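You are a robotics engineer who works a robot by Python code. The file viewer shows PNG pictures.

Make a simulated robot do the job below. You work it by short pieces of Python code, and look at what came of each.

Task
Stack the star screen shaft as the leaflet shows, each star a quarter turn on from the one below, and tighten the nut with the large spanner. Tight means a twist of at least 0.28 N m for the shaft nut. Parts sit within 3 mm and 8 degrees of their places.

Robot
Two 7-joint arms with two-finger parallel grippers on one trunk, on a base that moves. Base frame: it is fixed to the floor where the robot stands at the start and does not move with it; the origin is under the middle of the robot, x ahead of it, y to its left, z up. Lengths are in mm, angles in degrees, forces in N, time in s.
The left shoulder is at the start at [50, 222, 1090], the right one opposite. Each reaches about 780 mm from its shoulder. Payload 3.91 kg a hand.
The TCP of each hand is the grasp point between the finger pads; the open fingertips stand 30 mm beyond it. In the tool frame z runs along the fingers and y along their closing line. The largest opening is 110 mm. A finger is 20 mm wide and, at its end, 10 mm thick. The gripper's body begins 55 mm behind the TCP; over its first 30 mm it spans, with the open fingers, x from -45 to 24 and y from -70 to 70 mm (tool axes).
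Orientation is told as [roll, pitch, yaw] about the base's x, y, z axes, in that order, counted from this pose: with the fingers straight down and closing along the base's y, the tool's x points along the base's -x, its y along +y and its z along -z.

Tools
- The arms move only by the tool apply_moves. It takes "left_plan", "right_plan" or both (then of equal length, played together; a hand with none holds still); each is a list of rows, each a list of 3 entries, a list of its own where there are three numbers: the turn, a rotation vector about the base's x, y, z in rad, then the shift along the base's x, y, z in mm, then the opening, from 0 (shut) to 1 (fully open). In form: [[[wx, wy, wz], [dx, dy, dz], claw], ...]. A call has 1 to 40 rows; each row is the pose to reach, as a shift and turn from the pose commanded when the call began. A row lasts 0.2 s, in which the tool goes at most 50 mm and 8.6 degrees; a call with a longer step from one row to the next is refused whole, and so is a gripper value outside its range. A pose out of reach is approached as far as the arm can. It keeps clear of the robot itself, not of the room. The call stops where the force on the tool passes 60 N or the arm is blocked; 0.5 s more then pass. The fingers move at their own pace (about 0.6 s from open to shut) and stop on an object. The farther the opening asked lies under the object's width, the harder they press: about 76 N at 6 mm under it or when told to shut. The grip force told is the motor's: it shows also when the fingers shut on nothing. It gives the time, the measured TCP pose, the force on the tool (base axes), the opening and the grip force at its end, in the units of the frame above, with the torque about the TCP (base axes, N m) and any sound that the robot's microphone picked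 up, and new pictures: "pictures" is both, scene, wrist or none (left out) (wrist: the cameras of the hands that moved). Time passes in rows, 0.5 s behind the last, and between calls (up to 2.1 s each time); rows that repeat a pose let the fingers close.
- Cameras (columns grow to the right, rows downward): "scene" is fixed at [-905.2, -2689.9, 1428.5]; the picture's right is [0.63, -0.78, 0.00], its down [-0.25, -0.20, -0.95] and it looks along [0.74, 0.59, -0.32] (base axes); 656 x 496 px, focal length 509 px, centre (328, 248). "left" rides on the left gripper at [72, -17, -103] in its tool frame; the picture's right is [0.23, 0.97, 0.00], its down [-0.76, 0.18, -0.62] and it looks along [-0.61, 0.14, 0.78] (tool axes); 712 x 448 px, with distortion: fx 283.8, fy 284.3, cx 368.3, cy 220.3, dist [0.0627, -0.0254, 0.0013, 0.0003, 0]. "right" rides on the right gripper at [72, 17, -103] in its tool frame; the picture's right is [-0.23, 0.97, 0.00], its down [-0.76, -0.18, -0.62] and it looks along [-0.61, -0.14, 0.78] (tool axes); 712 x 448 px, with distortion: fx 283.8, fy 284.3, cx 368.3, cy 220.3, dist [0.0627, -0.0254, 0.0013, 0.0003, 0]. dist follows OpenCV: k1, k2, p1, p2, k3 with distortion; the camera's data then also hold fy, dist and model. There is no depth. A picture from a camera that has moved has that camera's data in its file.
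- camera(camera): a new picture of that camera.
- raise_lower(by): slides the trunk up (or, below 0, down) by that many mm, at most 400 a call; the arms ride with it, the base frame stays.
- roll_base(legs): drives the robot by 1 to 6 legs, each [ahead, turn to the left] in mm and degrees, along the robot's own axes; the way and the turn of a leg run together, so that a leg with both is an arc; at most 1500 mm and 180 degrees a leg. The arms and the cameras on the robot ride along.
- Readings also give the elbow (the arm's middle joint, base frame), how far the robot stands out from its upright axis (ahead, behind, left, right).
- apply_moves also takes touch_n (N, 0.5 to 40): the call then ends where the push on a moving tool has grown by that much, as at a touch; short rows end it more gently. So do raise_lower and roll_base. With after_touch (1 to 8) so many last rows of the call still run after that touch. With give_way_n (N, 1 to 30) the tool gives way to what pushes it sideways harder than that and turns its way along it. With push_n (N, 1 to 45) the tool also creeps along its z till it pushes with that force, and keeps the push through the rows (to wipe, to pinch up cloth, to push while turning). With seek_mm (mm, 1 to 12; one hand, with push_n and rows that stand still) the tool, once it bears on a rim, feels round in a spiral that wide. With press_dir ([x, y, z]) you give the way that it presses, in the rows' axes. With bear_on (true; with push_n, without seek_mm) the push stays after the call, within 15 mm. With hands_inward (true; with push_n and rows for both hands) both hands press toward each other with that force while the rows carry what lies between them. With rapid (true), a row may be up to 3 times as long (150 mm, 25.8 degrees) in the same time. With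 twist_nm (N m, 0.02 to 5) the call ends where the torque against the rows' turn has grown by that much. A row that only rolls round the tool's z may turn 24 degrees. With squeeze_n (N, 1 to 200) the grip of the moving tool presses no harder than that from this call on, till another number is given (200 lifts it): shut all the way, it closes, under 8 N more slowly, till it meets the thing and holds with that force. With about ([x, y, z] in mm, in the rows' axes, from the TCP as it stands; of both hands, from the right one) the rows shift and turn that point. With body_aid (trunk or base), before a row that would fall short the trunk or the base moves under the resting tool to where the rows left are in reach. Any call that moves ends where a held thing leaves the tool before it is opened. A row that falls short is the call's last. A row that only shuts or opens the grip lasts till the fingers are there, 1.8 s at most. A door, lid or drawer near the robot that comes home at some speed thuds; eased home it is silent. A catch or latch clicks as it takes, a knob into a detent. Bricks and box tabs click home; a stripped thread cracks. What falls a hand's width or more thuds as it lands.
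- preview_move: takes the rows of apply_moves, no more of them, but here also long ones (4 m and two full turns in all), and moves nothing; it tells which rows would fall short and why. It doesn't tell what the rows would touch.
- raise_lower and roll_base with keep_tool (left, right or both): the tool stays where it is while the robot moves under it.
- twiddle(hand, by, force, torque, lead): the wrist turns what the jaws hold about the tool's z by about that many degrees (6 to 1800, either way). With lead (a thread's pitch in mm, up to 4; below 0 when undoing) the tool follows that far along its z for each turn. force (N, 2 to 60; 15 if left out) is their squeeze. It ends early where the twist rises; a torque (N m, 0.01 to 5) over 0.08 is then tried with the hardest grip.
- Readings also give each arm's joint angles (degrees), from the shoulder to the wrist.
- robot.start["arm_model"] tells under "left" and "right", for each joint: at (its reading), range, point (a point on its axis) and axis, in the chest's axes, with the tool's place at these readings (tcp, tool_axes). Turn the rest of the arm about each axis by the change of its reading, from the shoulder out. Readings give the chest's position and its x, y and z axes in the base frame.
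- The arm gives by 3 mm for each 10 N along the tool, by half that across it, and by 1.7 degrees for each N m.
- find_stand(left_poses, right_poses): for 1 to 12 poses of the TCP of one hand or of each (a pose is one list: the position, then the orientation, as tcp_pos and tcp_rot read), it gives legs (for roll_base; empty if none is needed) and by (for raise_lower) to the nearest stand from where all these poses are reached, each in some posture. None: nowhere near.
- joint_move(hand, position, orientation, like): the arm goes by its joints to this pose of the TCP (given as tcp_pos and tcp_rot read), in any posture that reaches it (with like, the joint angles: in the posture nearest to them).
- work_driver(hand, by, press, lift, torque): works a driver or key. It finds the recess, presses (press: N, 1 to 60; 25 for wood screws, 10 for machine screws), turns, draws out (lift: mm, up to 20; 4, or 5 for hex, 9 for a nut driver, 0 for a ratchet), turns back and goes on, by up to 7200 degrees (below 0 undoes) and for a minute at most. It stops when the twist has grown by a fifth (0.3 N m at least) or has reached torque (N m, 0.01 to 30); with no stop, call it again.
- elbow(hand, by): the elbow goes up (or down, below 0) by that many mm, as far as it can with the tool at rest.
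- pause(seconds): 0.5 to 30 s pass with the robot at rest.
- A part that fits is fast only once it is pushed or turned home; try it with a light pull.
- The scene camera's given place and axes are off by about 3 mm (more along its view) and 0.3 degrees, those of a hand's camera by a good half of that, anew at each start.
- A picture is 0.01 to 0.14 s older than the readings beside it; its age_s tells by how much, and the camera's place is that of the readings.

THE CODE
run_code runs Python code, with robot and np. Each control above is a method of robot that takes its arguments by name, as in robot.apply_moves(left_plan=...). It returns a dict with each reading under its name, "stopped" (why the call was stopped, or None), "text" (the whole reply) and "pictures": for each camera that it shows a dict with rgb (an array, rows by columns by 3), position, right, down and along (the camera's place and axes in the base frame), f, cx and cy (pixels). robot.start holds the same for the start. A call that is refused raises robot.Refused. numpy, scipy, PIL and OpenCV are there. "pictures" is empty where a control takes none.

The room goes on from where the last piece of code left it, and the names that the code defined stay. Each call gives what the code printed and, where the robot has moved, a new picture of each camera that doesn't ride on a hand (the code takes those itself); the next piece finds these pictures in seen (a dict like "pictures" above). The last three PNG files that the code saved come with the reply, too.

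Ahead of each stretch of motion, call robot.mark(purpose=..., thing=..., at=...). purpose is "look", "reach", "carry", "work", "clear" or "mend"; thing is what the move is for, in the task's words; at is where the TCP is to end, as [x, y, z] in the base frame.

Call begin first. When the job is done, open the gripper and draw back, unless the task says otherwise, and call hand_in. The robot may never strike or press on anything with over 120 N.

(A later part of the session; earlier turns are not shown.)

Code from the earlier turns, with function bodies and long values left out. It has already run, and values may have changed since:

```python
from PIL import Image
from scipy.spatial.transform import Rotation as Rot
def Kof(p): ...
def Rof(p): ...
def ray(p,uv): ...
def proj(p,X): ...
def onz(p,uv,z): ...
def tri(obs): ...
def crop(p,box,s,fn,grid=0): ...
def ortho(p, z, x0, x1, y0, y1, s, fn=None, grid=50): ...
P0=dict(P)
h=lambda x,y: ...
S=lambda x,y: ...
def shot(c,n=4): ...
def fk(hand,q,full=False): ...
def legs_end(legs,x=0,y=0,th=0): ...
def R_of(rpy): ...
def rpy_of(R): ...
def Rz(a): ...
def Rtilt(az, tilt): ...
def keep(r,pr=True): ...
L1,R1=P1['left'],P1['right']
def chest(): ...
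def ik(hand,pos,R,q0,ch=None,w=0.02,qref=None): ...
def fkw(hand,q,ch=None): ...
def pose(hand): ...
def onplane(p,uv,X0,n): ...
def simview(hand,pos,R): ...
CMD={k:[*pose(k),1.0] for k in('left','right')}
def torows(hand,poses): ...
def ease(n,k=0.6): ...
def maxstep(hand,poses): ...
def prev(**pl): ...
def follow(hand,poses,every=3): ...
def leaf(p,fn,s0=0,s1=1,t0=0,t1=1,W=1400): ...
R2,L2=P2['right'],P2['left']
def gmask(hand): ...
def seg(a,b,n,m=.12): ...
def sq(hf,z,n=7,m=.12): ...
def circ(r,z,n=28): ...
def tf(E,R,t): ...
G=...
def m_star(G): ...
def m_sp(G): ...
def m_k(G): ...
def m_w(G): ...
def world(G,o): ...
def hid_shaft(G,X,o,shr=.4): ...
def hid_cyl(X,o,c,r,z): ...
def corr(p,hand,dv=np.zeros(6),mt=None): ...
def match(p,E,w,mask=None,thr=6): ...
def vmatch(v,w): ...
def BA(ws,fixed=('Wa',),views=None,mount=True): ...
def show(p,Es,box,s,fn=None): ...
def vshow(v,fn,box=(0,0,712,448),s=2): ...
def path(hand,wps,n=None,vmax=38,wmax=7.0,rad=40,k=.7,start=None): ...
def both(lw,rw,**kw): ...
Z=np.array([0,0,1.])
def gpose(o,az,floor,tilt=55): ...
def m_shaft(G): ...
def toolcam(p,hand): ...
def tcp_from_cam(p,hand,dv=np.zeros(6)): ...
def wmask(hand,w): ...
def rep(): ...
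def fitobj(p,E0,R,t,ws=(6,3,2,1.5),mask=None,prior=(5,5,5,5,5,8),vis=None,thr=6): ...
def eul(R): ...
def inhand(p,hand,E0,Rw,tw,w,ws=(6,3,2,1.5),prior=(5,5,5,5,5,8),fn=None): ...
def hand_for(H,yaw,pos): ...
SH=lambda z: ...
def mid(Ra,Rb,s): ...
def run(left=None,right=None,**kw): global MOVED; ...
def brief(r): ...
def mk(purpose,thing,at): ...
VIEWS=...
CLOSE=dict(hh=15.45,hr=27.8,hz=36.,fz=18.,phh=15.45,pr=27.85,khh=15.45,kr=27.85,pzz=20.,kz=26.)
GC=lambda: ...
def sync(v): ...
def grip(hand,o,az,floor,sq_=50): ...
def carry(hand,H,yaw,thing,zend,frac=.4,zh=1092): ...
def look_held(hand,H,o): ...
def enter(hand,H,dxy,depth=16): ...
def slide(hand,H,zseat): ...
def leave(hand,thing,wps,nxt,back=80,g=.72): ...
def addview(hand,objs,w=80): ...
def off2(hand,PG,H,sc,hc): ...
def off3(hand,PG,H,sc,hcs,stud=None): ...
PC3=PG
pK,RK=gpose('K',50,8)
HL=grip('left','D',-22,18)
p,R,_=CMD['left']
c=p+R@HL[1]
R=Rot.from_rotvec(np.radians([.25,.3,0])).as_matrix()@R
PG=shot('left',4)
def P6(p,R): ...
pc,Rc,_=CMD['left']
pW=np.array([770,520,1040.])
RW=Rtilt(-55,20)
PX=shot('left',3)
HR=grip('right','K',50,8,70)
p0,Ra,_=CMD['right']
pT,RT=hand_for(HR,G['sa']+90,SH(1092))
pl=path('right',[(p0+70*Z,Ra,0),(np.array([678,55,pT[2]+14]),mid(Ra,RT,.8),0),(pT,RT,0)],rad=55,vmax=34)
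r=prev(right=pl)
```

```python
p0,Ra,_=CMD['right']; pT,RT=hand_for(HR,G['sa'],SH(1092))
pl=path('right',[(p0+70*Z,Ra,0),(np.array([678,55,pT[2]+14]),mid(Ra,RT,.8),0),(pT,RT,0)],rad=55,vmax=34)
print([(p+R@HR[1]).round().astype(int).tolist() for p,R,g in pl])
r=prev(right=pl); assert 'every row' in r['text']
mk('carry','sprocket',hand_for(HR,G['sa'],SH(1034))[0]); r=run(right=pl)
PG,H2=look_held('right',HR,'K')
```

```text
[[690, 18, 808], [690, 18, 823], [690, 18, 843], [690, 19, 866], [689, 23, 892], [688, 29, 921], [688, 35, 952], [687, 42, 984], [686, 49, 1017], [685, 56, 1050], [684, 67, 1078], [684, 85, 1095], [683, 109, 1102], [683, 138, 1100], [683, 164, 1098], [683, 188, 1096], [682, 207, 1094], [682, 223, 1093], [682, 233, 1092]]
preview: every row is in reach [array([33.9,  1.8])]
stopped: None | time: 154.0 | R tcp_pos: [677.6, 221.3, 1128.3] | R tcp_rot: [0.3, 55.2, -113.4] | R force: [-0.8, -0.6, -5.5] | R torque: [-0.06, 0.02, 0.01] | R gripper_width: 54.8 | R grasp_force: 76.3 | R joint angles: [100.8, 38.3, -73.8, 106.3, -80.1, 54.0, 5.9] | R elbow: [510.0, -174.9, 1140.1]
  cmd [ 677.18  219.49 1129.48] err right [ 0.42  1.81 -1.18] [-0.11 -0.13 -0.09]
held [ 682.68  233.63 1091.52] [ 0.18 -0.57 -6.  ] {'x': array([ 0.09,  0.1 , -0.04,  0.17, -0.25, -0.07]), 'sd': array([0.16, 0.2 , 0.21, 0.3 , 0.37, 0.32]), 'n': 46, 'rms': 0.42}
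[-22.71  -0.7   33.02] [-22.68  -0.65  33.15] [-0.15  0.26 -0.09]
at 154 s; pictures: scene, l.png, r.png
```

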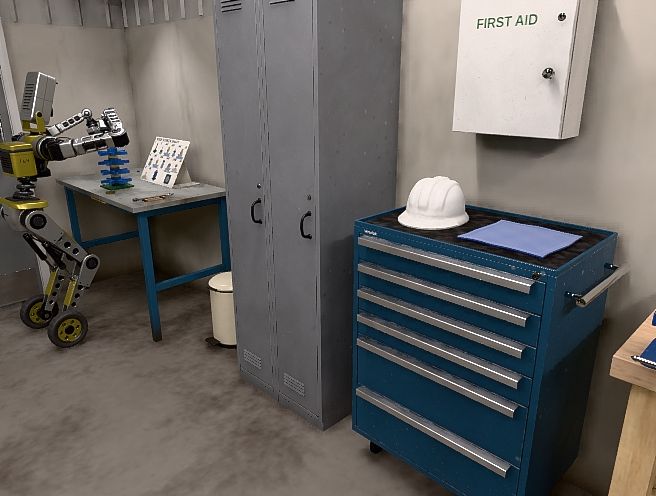

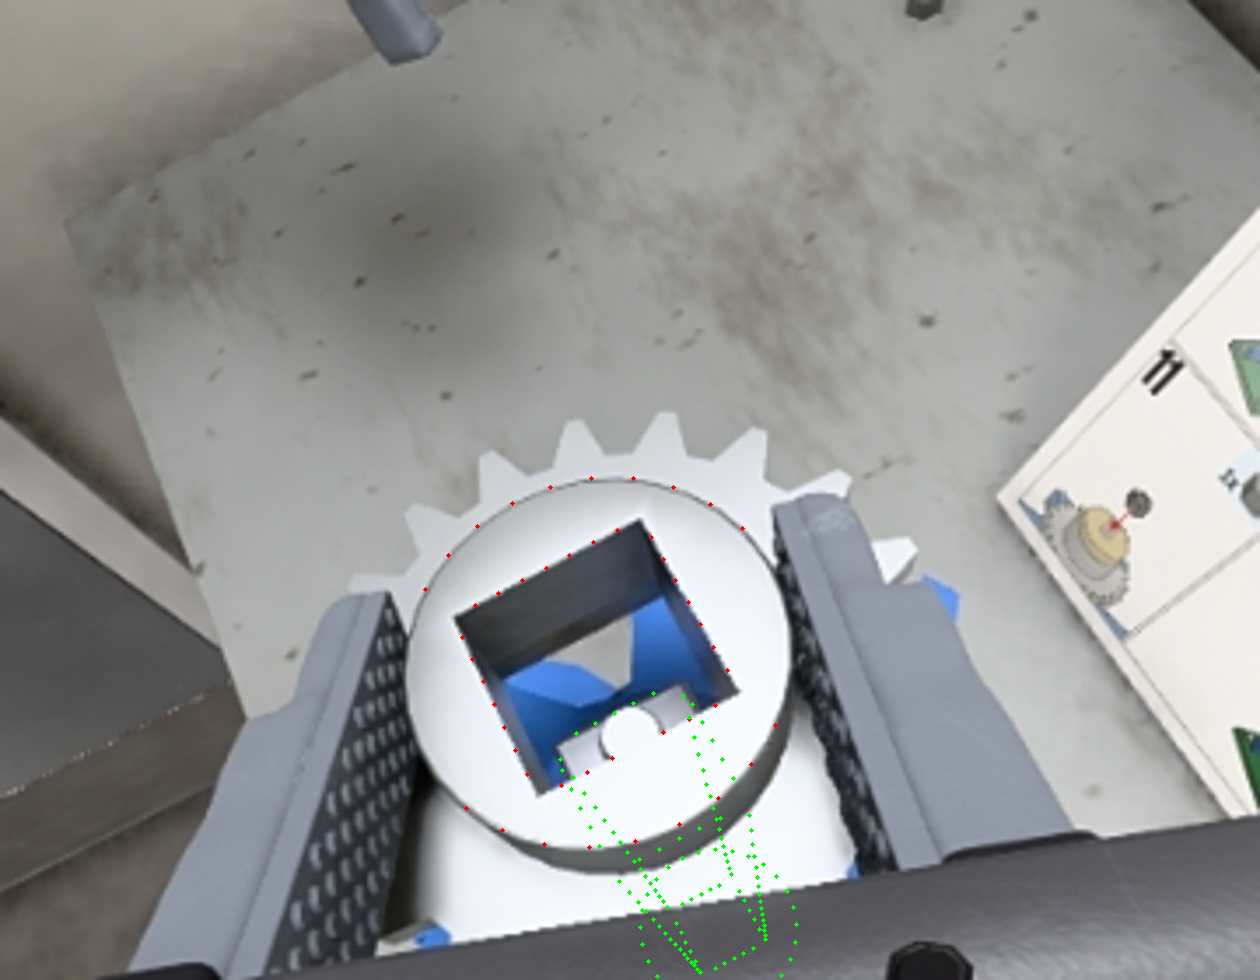

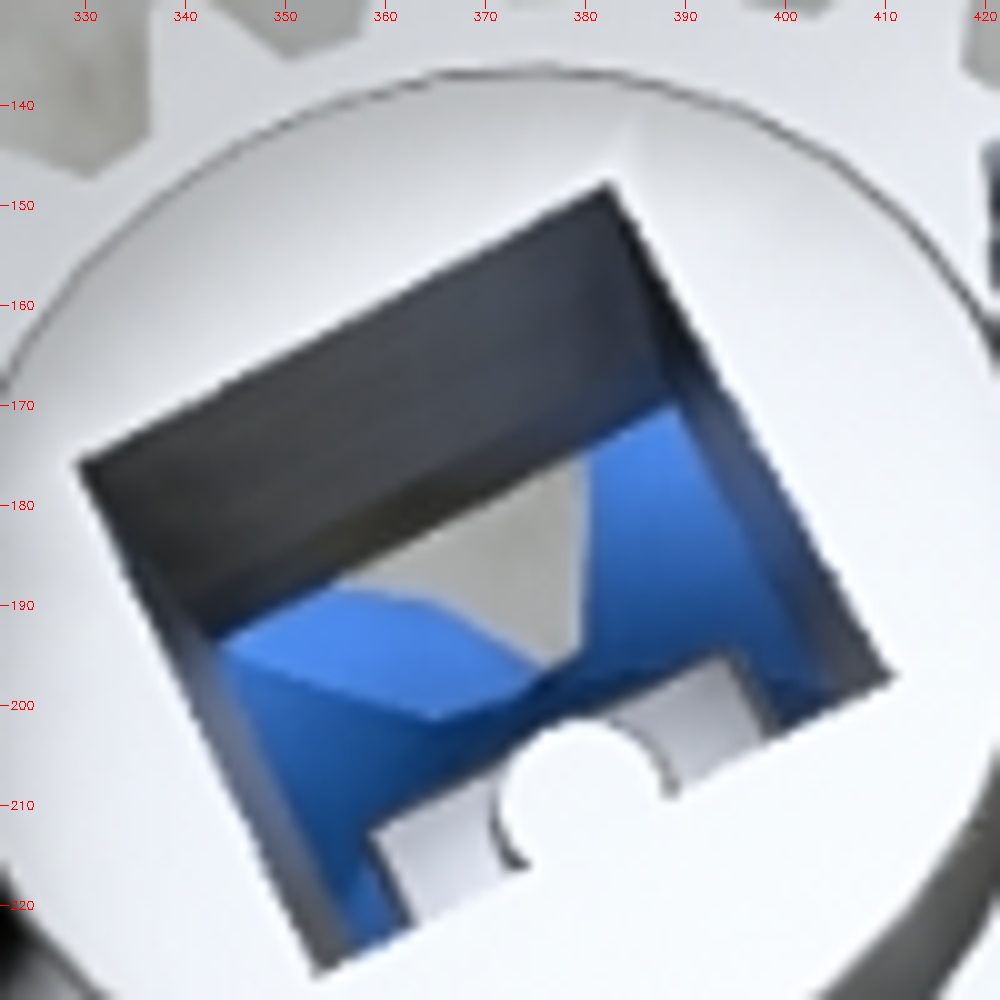

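```python
d=off3('right',PG,H2,[(357.1,212.6),(394.6,193.7)],[(389.0,169.7),(342.6,193.6)],(379.5,209.3))+[-.3,.8]; print(d)
assert np.linalg.norm(d)<3
p,R,_=CMD['right']; pc=p+np.r_[d,0]
r=run(right=[(pc-x*Z,R,0) for x in (8,16,24,29,33,37,42,47,52,55,57,59,61,63,65)],touch_n=10)
print('seat',pose('right')[0]+R@HR[1])
PG=shot('right',4); crop(PG,(250,60,510,260),5,'r.png',10)
```

```text
shaft [[682.65 232.25]
 [682.57 231.91]
 [682.6  232.67]] hole [[682.84 233.51]
 [682.88 233.71]
 [682.68 233.63]]
yaw -6.576079180279521 -5.9970813970115415
[-0.49 -0.54]
stopped: stopped in row 15 (right hand): the force on the tool changed by as much as was asked; the commanded pose now lies on the row's line, as far along as the tool got | time: 158.2 | R tcp_pos: [676.6, 220.5, 1070.6] | R tcp_rot: [0.1, 55.6, -113.8] | R force: [2.1, 2.3, -1.9] | R torque: [0.02, -0.03, -0.03] | R gripper_width: 54.8 | R grasp_force: 75.8 | R joint angles: [94.6, 40.9, -77.9, 111.6, -87.3, 47.4, 7.4] | R elbow: [506.7, -183.7, 1110.8]
  cmd [ 676.69  218.95 1070.58] err right [-0.09  1.55  0.02] [ 0.3  -0.19 -0.33]
seat [ 681.63  233.78 1033.12]
at 158 s; pictures: scene, r.png
```

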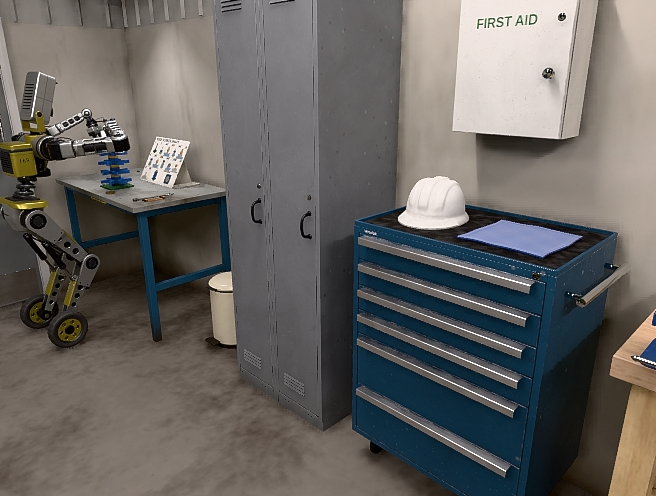

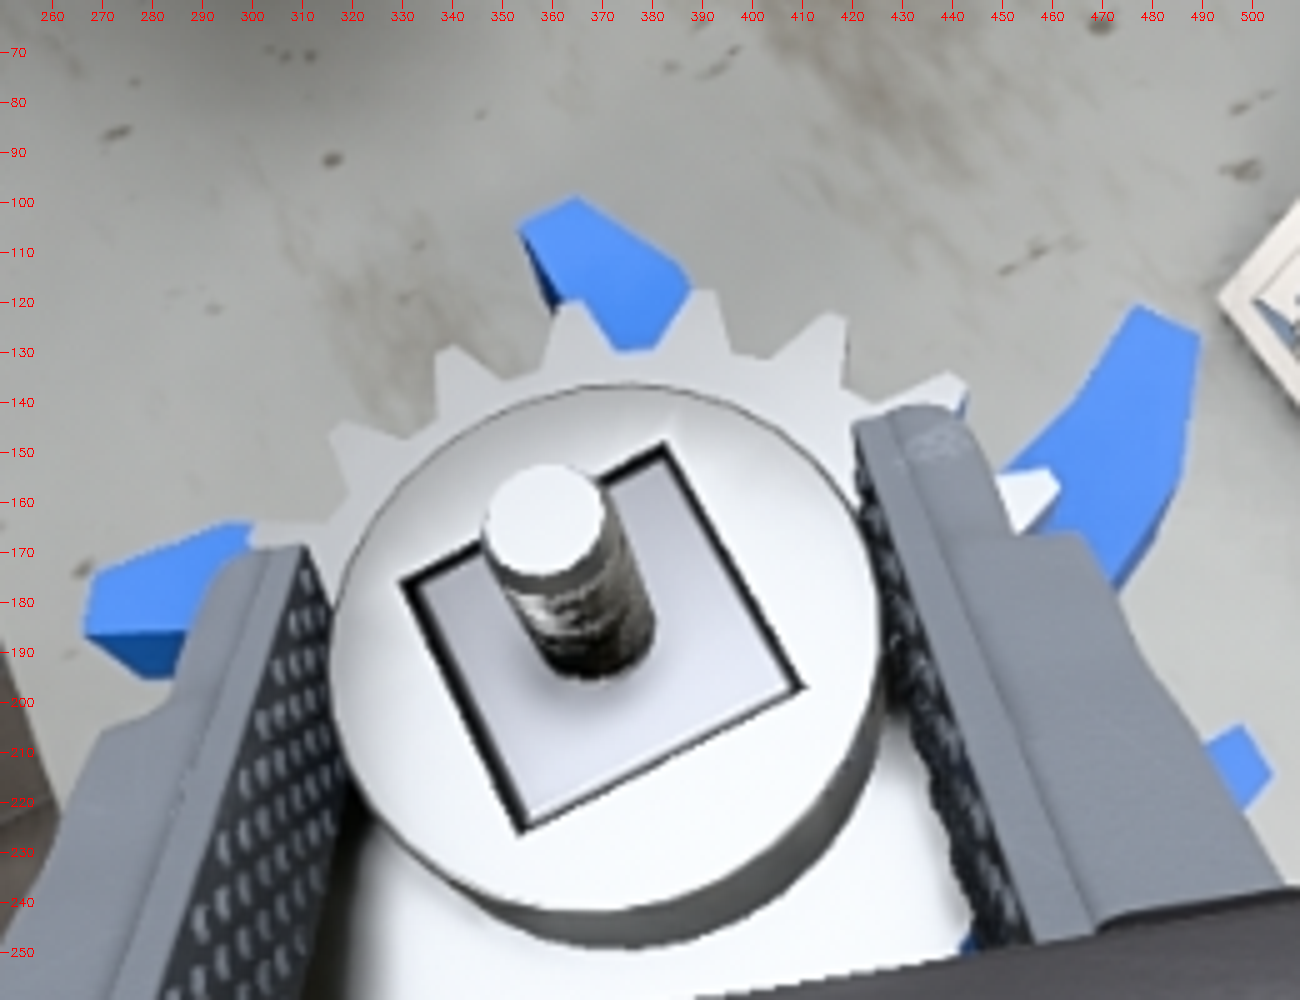

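```python
PK=PG
def wpose(az=60,tilt=30):
    R=Rtilt(az,tilt); low=(R@[-10,0,30])[2]
    return np.array([G['Wx'],G['Wy'],G['zt']+1.2-low])-8*Rz(az)[:,0],R
pW,RW=wpose()
pc,Rc,_=CMD['right']
pl=path('right',[(pc-65*Rc[:,2],Rc,.68),(np.array([560,80,1070.]),mid(Rc,RW,.4),.68),(pW+35*Z,RW,.68)],vmax=36,start=[pc,Rc,.68],rad=50)
r=prev(right=pl); follow('right',pl); assert 'every row' in r['text']
mk('reach','washer',pW); r=run(right=[(pc,Rc,.68)]+pl)
v=addview('right',['W'],75); vshow(v,'r.png'); rep()
```

```text
preview: every row is in reach [array([32.4,  2.6])]
right 3 [ 660.  182. 1097.] [ 96.  48. -74. 115. -80.  52.   3.] 0.0 [ 482. -210. 1117.]
right 6 [ 606.  124. 1088.] [ 98.  61. -72. 126. -74.  58.   3.] 0.0 [ 427. -254. 1116.]
right 9 [ 560.   82. 1034.] [ 95.  73. -74. 137. -75.  61.   4.] 0.0 [ 374. -281. 1103.]
right 12 [558.  85. 941.] [ 86.  70. -84. 141. -94.  58.  10.] 0.0 [ 388. -276. 1082.]
right 15 [557.  88. 878.] [  79.   66.  -90.  139. -108.   57.   15.] 0.0 [ 406. -266. 1061.]
right 16 [557.  88. 867.] [  78.   65.  -91.  138. -111.   57.   16.] 0.0 [ 409. -264. 1057.]
stopped: None | time: 162.3 | R tcp_pos: [555.2, 88.7, 864.9] | R tcp_rot: [-0.3, 30.1, -120.3] | R force: [-0.2, 0.6, -1.3] | R torque: [0.02, -0.02, 0.03] | R gripper_width: 75.1 | R grasp_force: 0.0 | R joint angles: [77.0, 65.3, -90.5, 138.7, -110.6, 56.9, 16.4] | R elbow: [408.7, -264.6, 1053.5]
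  cmd [556.76  88.05 866.78] err right [-1.56  0.65 -1.88] [ 0.22  0.17 -0.15]
4 3928 0.827
2 4062 0.412
1.5 4055 0.36
sync right [-1.48 -0.99 -1.84] [0.28 0.16 0.01]
{'zt': 799.6, 'sx': 682.2, 'sy': 232.8, 'sa': -5.9, 'ph': 76.7, 'pz': 6.2, 'cr': 32.0, 'cz': 30.6, 'sh': 14.6, 'sz': 258.4, 'hr': 27.5, 'hh': 15.2, 'hz': 36.0, 'fz': 18.0, 'pr': 27.7, 'pzz': 20.3, 'phh': 15.2, 'kr': 27.8, 'kz': 26.3, 'khh': 15.2, 'wr': 25.9, 'wz': 9.4, 'wh': 6.1, 'Ax': 659.5, 'Ay': 476.5, 'Aa': -41.4, 'Bx': 681.8, 'By': 675.1, 'Ba': 93.6, 'Cx': 879.6, 'Cy': 463.6, 'Ca': -5.2, 'Dx': 880.3, 'Dy': 652.6, 'Da': 33.6, 'S1x': 551.4, 'S1y': -22.5, 'S1a': 53.8, 'S2x': 680.5, 'S2y': -118.3, 'S2a': 57.0, 'Kx': 690.2, 'Ky': 17.2, 'Ka': -22.0, 'Wx': 560.8, 'Wy': 95.0, 'Wa': 0.0, 'S3x': 857.8, 'S3y': -255.0, 'S3a': 12.6, 'Nx': 1052.2, 'Ny': 597.7, 'Na': -11.0} {'left': array([ 0.53,  1.09, -0.78, -0.02, -0.02, -0.13]), 'right': array([-0.56,  0.69,  1.66,  0.17,  0.12,  0.1 ])} [[ 0.09 -0.02 -0.11 -0.   -0.    0.  ]
 [ 0.17  0.52 -0.15  0.02 -0.   -0.03]
 [-0.52 -0.15 -0.2  -0.    0.03 -0.  ]
 [ 0.03  0.47 -0.56  0.02 -0.   -0.  ]]
at 162 s; pictures: scene, r.png
```

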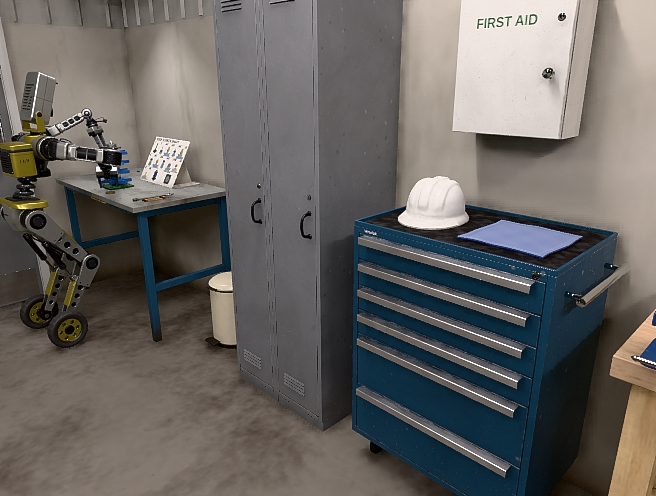

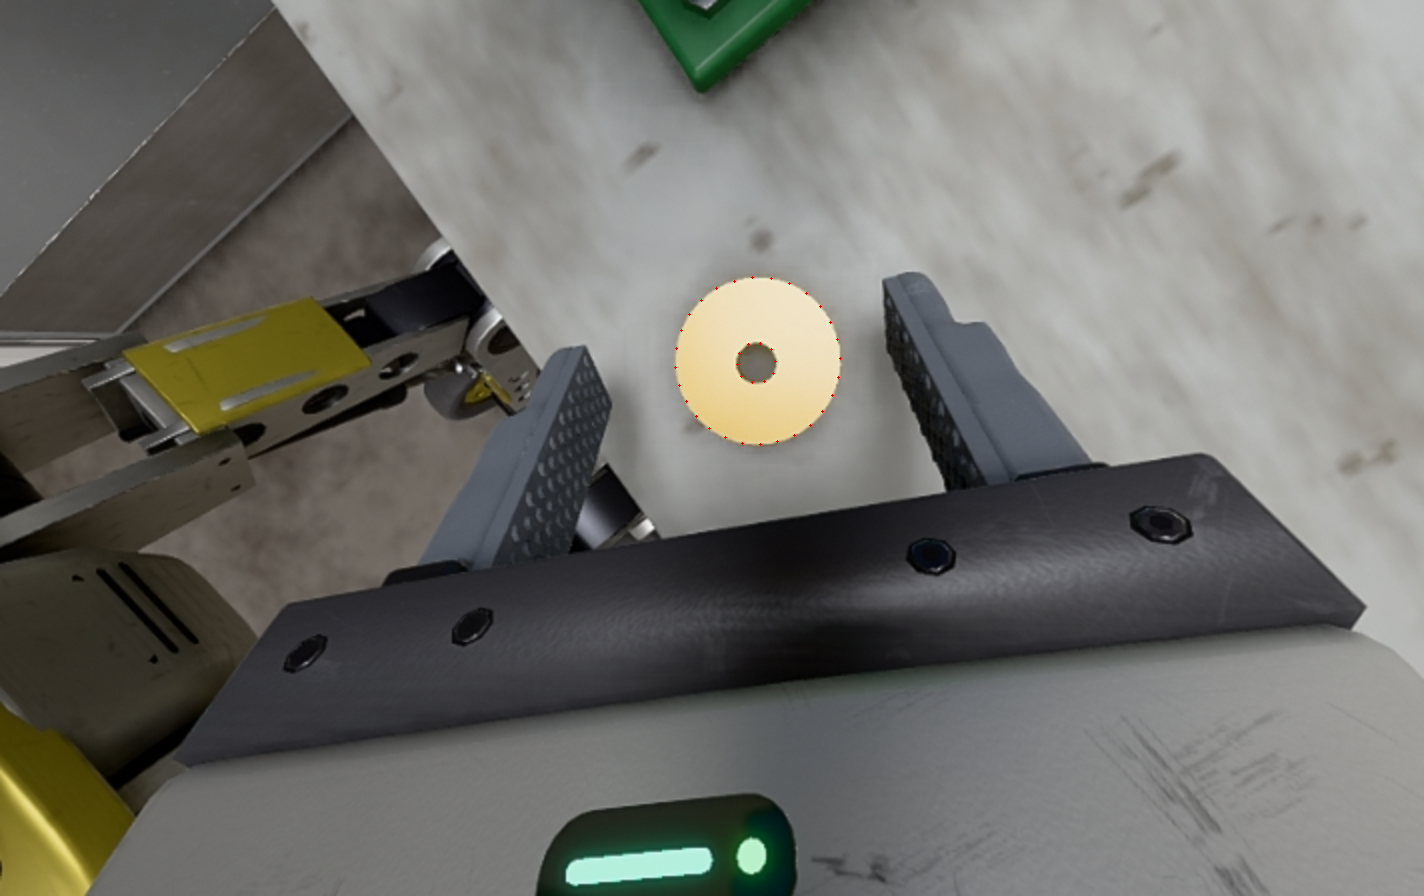

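```python
pW,RW=wpose()
r=run(right=path('right',[(pW,RW,.62)],n=5))
assert not r['stopped'] and np.linalg.norm(r['right_force'])<6
r=run(right=[(pW,RW,0)]*2,squeeze_n=40); assert 47<r['right_gripper_width']<54
CLOSE.update(wr=25.95,wh=6.2,wz=9.4)
PG=shot('right',3); t0=np.array([G['Wx'],G['Wy'],G['zt']])
HR=inhand(PG,'right',m_w(GC()),np.eye(3),t0,50,prior=(3,3,1,.2,.2,.1),fn='s.png'); print(HR[1],RW.T@(t0-pW))
pT,RT=hand_for(HR,10,SH(1090))
pl=path('right',[(pW+120*Z,RW,0),(np.array([572,105,pT[2]+16]),mid(RW,RT,.8),0),(pT,RT,0)],rad=55,vmax=34)
print([(int(np.linalg.norm((p+R@HR[1]-SH(0))[:2])),int((p+R@HR[1])[2])) for p,R,g in pl])
r=prev(right=pl); assert 'every row' in r['text']
mk('carry','washer',hand_for(HR,10,SH(1060))[0]); r=run(right=pl)
PG,H2=look_held('right',HR,'W'); crop(PG,(345,120,405,180),15,'r.png',5)
```

```text
stopped: None | time: 163.8 | R tcp_pos: [557.5, 88.7, 832.6] | R tcp_rot: [0.2, 29.9, -119.8] | R force: [0.1, 0.2, -0.2] | R torque: [0.01, 0.0, 0.01] | R gripper_width: 68.9 | R grasp_force: 0.1 | R joint angles: [72.2, 63.6, -92.8, 136.4, -117.8, 54.2, 17.2] | R elbow: [415.7, -261.6, 1037.9]
  cmd [556.79  88.03 831.78] err right [0.71 0.67 0.82] [-0.17 -0.1   0.1 ]
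stopped: None | time: 165.1 | R tcp_pos: [557.4, 88.8, 832.5] | R tcp_rot: [0.2, 29.8, -119.8] | R force: [-0.4, -0.6, 0.1] | R mean force: [0.1, -0.04, 0.24] | R torque: [0.0, -0.01, -0.01] | R gripper_width: 50.6 | R grasp_force: 36.7 | R joint angles: [72.2, 63.6, -92.8, 136.4, -117.8, 54.2, 17.2] | R elbow: [415.7, -261.6, 1037.9]
  cmd [556.79  88.03 831.78] err right [0.61 0.77 0.72] [-0.26 -0.05  0.1 ]
held [559.92  94.87 800.63] [0.01 0.01 0.  ] {'x': array([-0.87, -0.09,  1.03,  0.01,  0.01, -0.  ]), 'sd': array([0.07, 0.06, 0.26, 0.2 , 0.2 , 0.1 ]), 'n': 30, 'rms': 0.34}
[-10.74  -0.64  32.22] [-9.16 -0.   31.87]
[(184, 808), (184, 823), (184, 843), (184, 866), (184, 892), (183, 921), (180, 952), (177, 984), (173, 1017), (169, 1050), (161, 1078), (144, 1094), (121, 1101), (93, 1099), (67, 1096), (44, 1094), (24, 1092), (10, 1090), (0, 1090)]
preview: every row is in reach [array([33.5,  1.4])]
stopped: None | time: 169.4 | R tcp_pos: [681.1, 227.3, 1123.8] | R tcp_rot: [0.7, 29.8, -109.5] | R force: [-0.4, 0.2, -1.5] | R torque: [0.0, -0.01, 0.02] | R gripper_width: 50.6 | R grasp_force: 36.4 | R joint angles: [107.6, 23.3, -75.2, 88.2, -74.0, 81.8, -0.4] | R elbow: [536.0, -106.4, 1177.1]
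  cmd [ 680.42  226.26 1123.29] err right [0.68 1.04 0.51] [-0.18 -0.35  0.15]
held [ 682.86  234.12 1089.79] [-0.15 -0.52 10.11] {'x': array([-0.07,  0.  , -0.09, -0.05, -0.02, -0.02]), 'sd': array([0.1 , 0.09, 0.23, 0.48, 0.48, 3.  ]), 'n': 31, 'rms': 0.43}
[-10.74  -0.64  32.22] [-10.81  -0.72  32.28] [-0.04 -0.04 -0.  ]
at 169 s; pictures: scene, s.png, l.png, r.png
```

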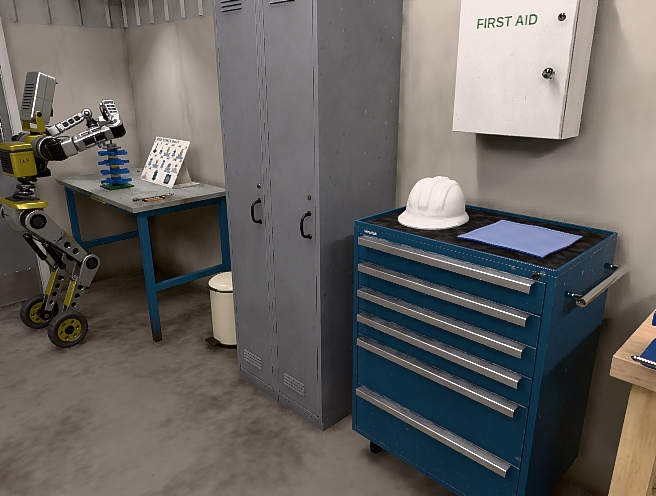

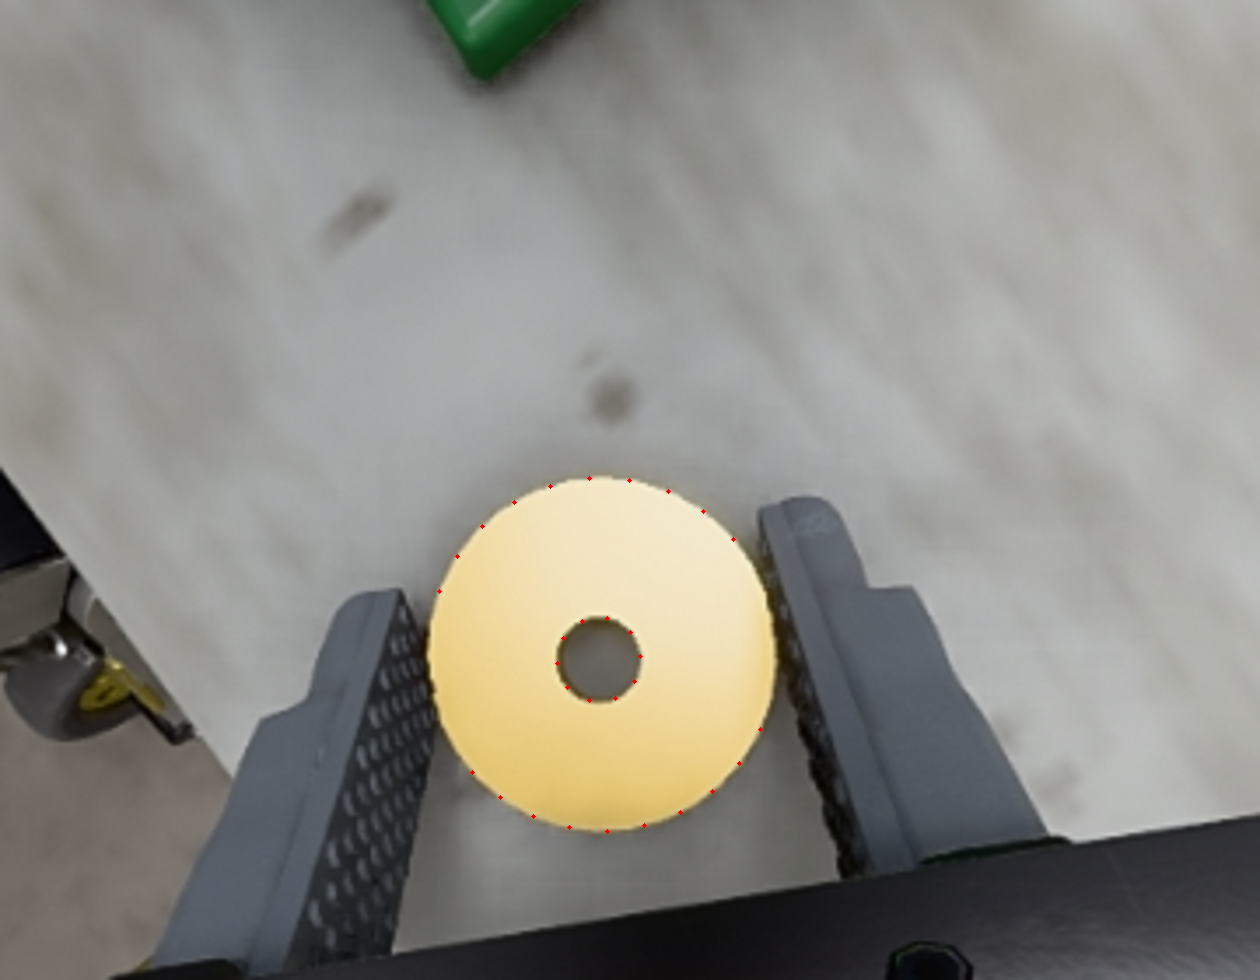

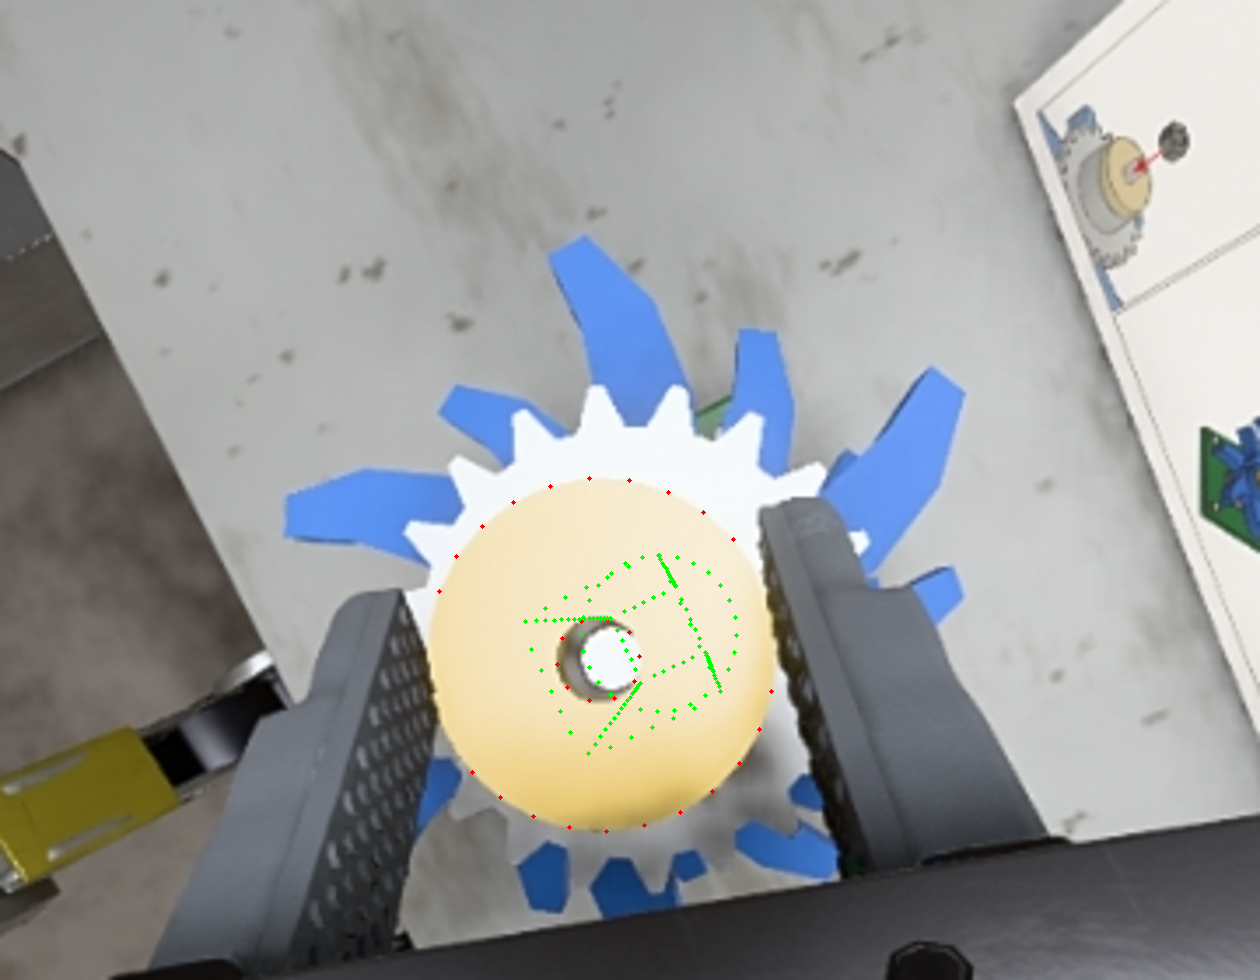

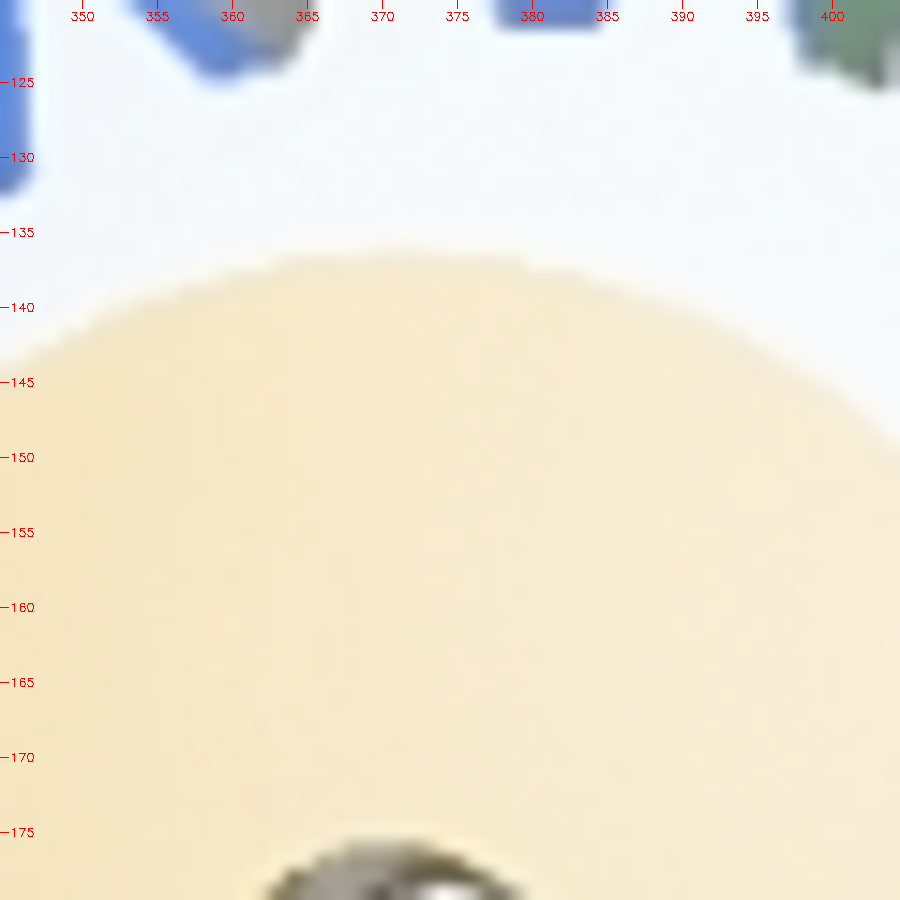

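```python
q=corr(PG,'right'); T,R=tcp_from_cam(PG,'right'); c=T+R@H2[1]
s0=onz(q,(374.0,187.6),1083); E=circ(5.1,0,24)
Rs_,ts_,info,ok=fitobj(q,E,np.eye(3),s0,ws=(1.5,1),prior=(3,3,.01,.01,.01,.01),vis=lambda E:np.linalg.norm(proj(q,E[:,:3])-proj(q,c+9.4*Z),axis=1)<10.5)
d=(ts_-c)[:2]; print(s0,ts_,info,d)
show(q,[tf(E,Rs_,ts_)[ok]],(345,160,405,220),12,'l.png')
assert np.linalg.norm(d)<2
p,R,_=CMD['right']; pc=p+np.r_[d,0]
r=run(right=[(pc-x*Z,R,0) for x in (2,4,7,10,14,18,22,25,27,29,31,33,35,37)],touch_n=6)
print('seat',pose('right')[0]+R@HR[1])
PG=shot('right',4); crop(PG,(250,60,510,260),5,'r.png',10)
```

```text
[ 683.04  233.51 1083.  ] [ 683.39  233.3  1083.  ] {'x': array([ 0.35, -0.21, -0.  ,  0.  , -0.  ,  0.  ]), 'sd': array([0.1 , 0.1 , 0.01, 0.01, 0.01, 0.01]), 'n': 14, 'rms': 0.37} [ 0.54 -0.82]
stopped: stopped in row 14 (right hand): the force on the tool changed by as much as was asked; the commanded pose now lies on the row's line, as far along as the tool got | time: 172.6 | R tcp_pos: [680.5, 227.5, 1093.7] | R tcp_rot: [0.1, 29.9, -109.7] | R force: [-2.3, -1.9, 0.5] | R torque: [0.0, 0.06, 0.04] | R gripper_width: 50.6 | R grasp_force: 36.6 | R joint angles: [104.3, 24.7, -76.5, 91.3, -76.0, 78.9, 0.0] | R elbow: [536.9, -110.3, 1158.9]
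  cmd [ 680.96  225.44 1093.69] err right [-0.46  2.06  0.01] [0.09 0.11 0.25]
seat [ 682.31  233.99 1060.41]
at 173 s; pictures: scene, l.png, r.png
```

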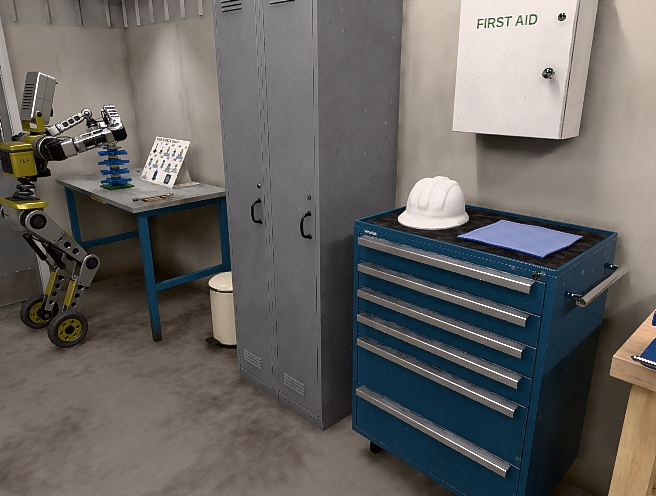

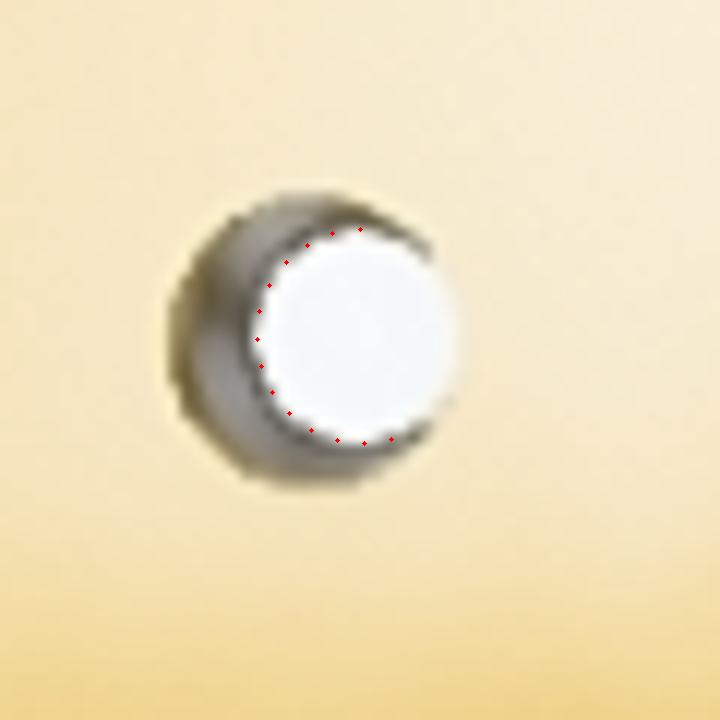

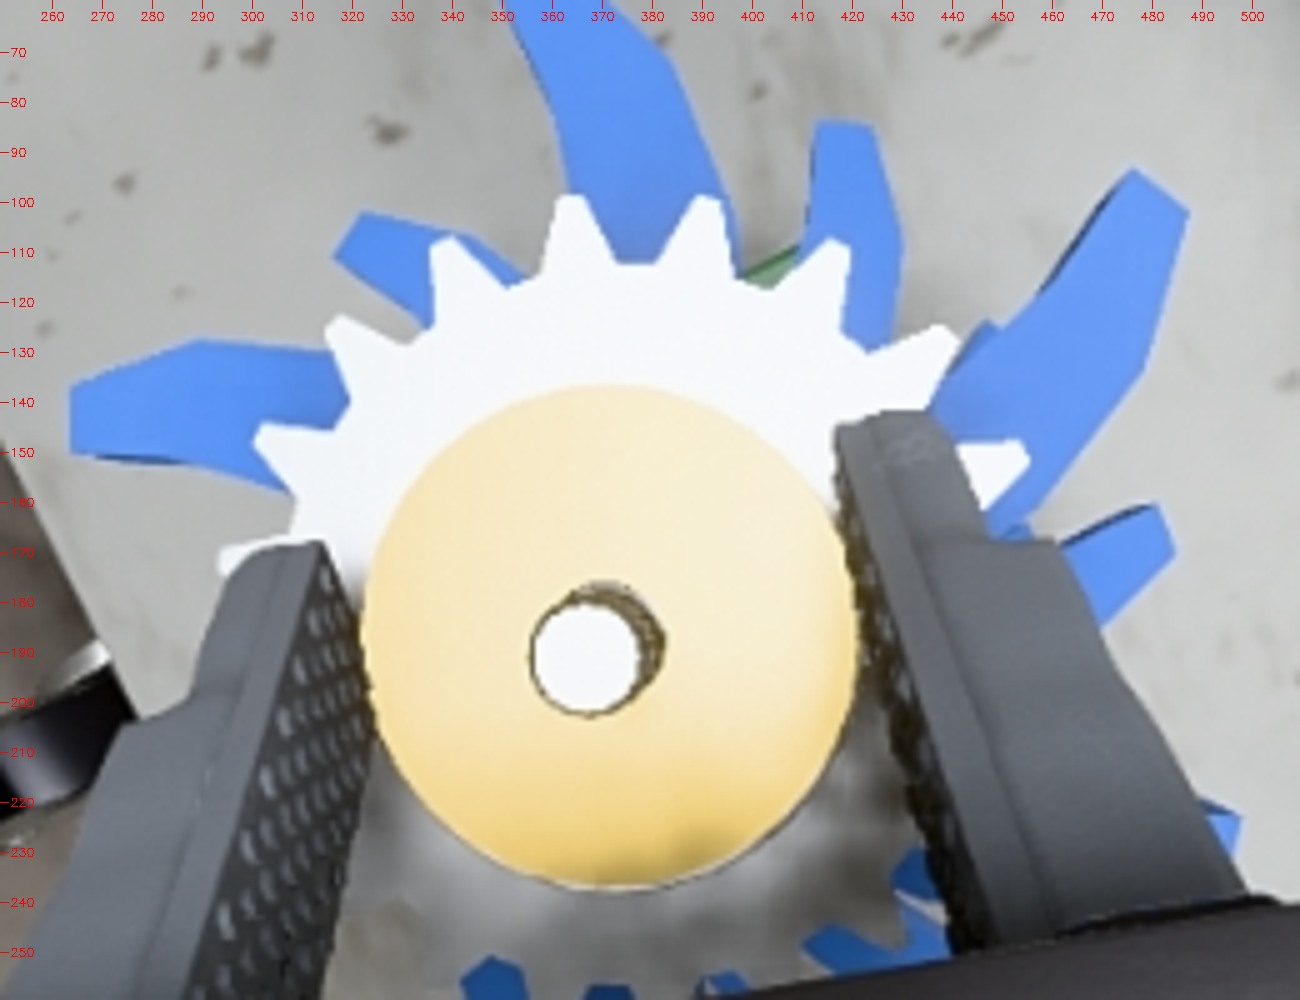

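```python
PW=PG
qs=[corr(R1,'right',VIEWS[3]['dv']),corr(PC3,'left'),corr(P0['left'],'left',VIEWS[0]['dv']),corr(VIEWS[8]['p'],'left',VIEWS[8]['dv'])]
print('ring',tri([(qs[0],h(212,264)),(qs[1],(200+704/3.5-.5,80/3.5-.5)),(qs[2],h(141,303))]))
Image.fromarray(np.hstack([ortho(q,830,480,760,-285,-185,3.4,None,20) for q in qs])).save('s.png')
crop(PC3,(280,0,420,50),10,'l.png',10); crop(VIEWS[8]['p'],(360,0,490,80),10,'r.png',10)
```

```text
ring (array([ 515.43, -243.42,  820.59]), [array([-1.3, -1.2]), array([-0.6, -1.3]), array([2. , 0.4])])
at 173 s; pictures: s.png, l.png, r.png
```

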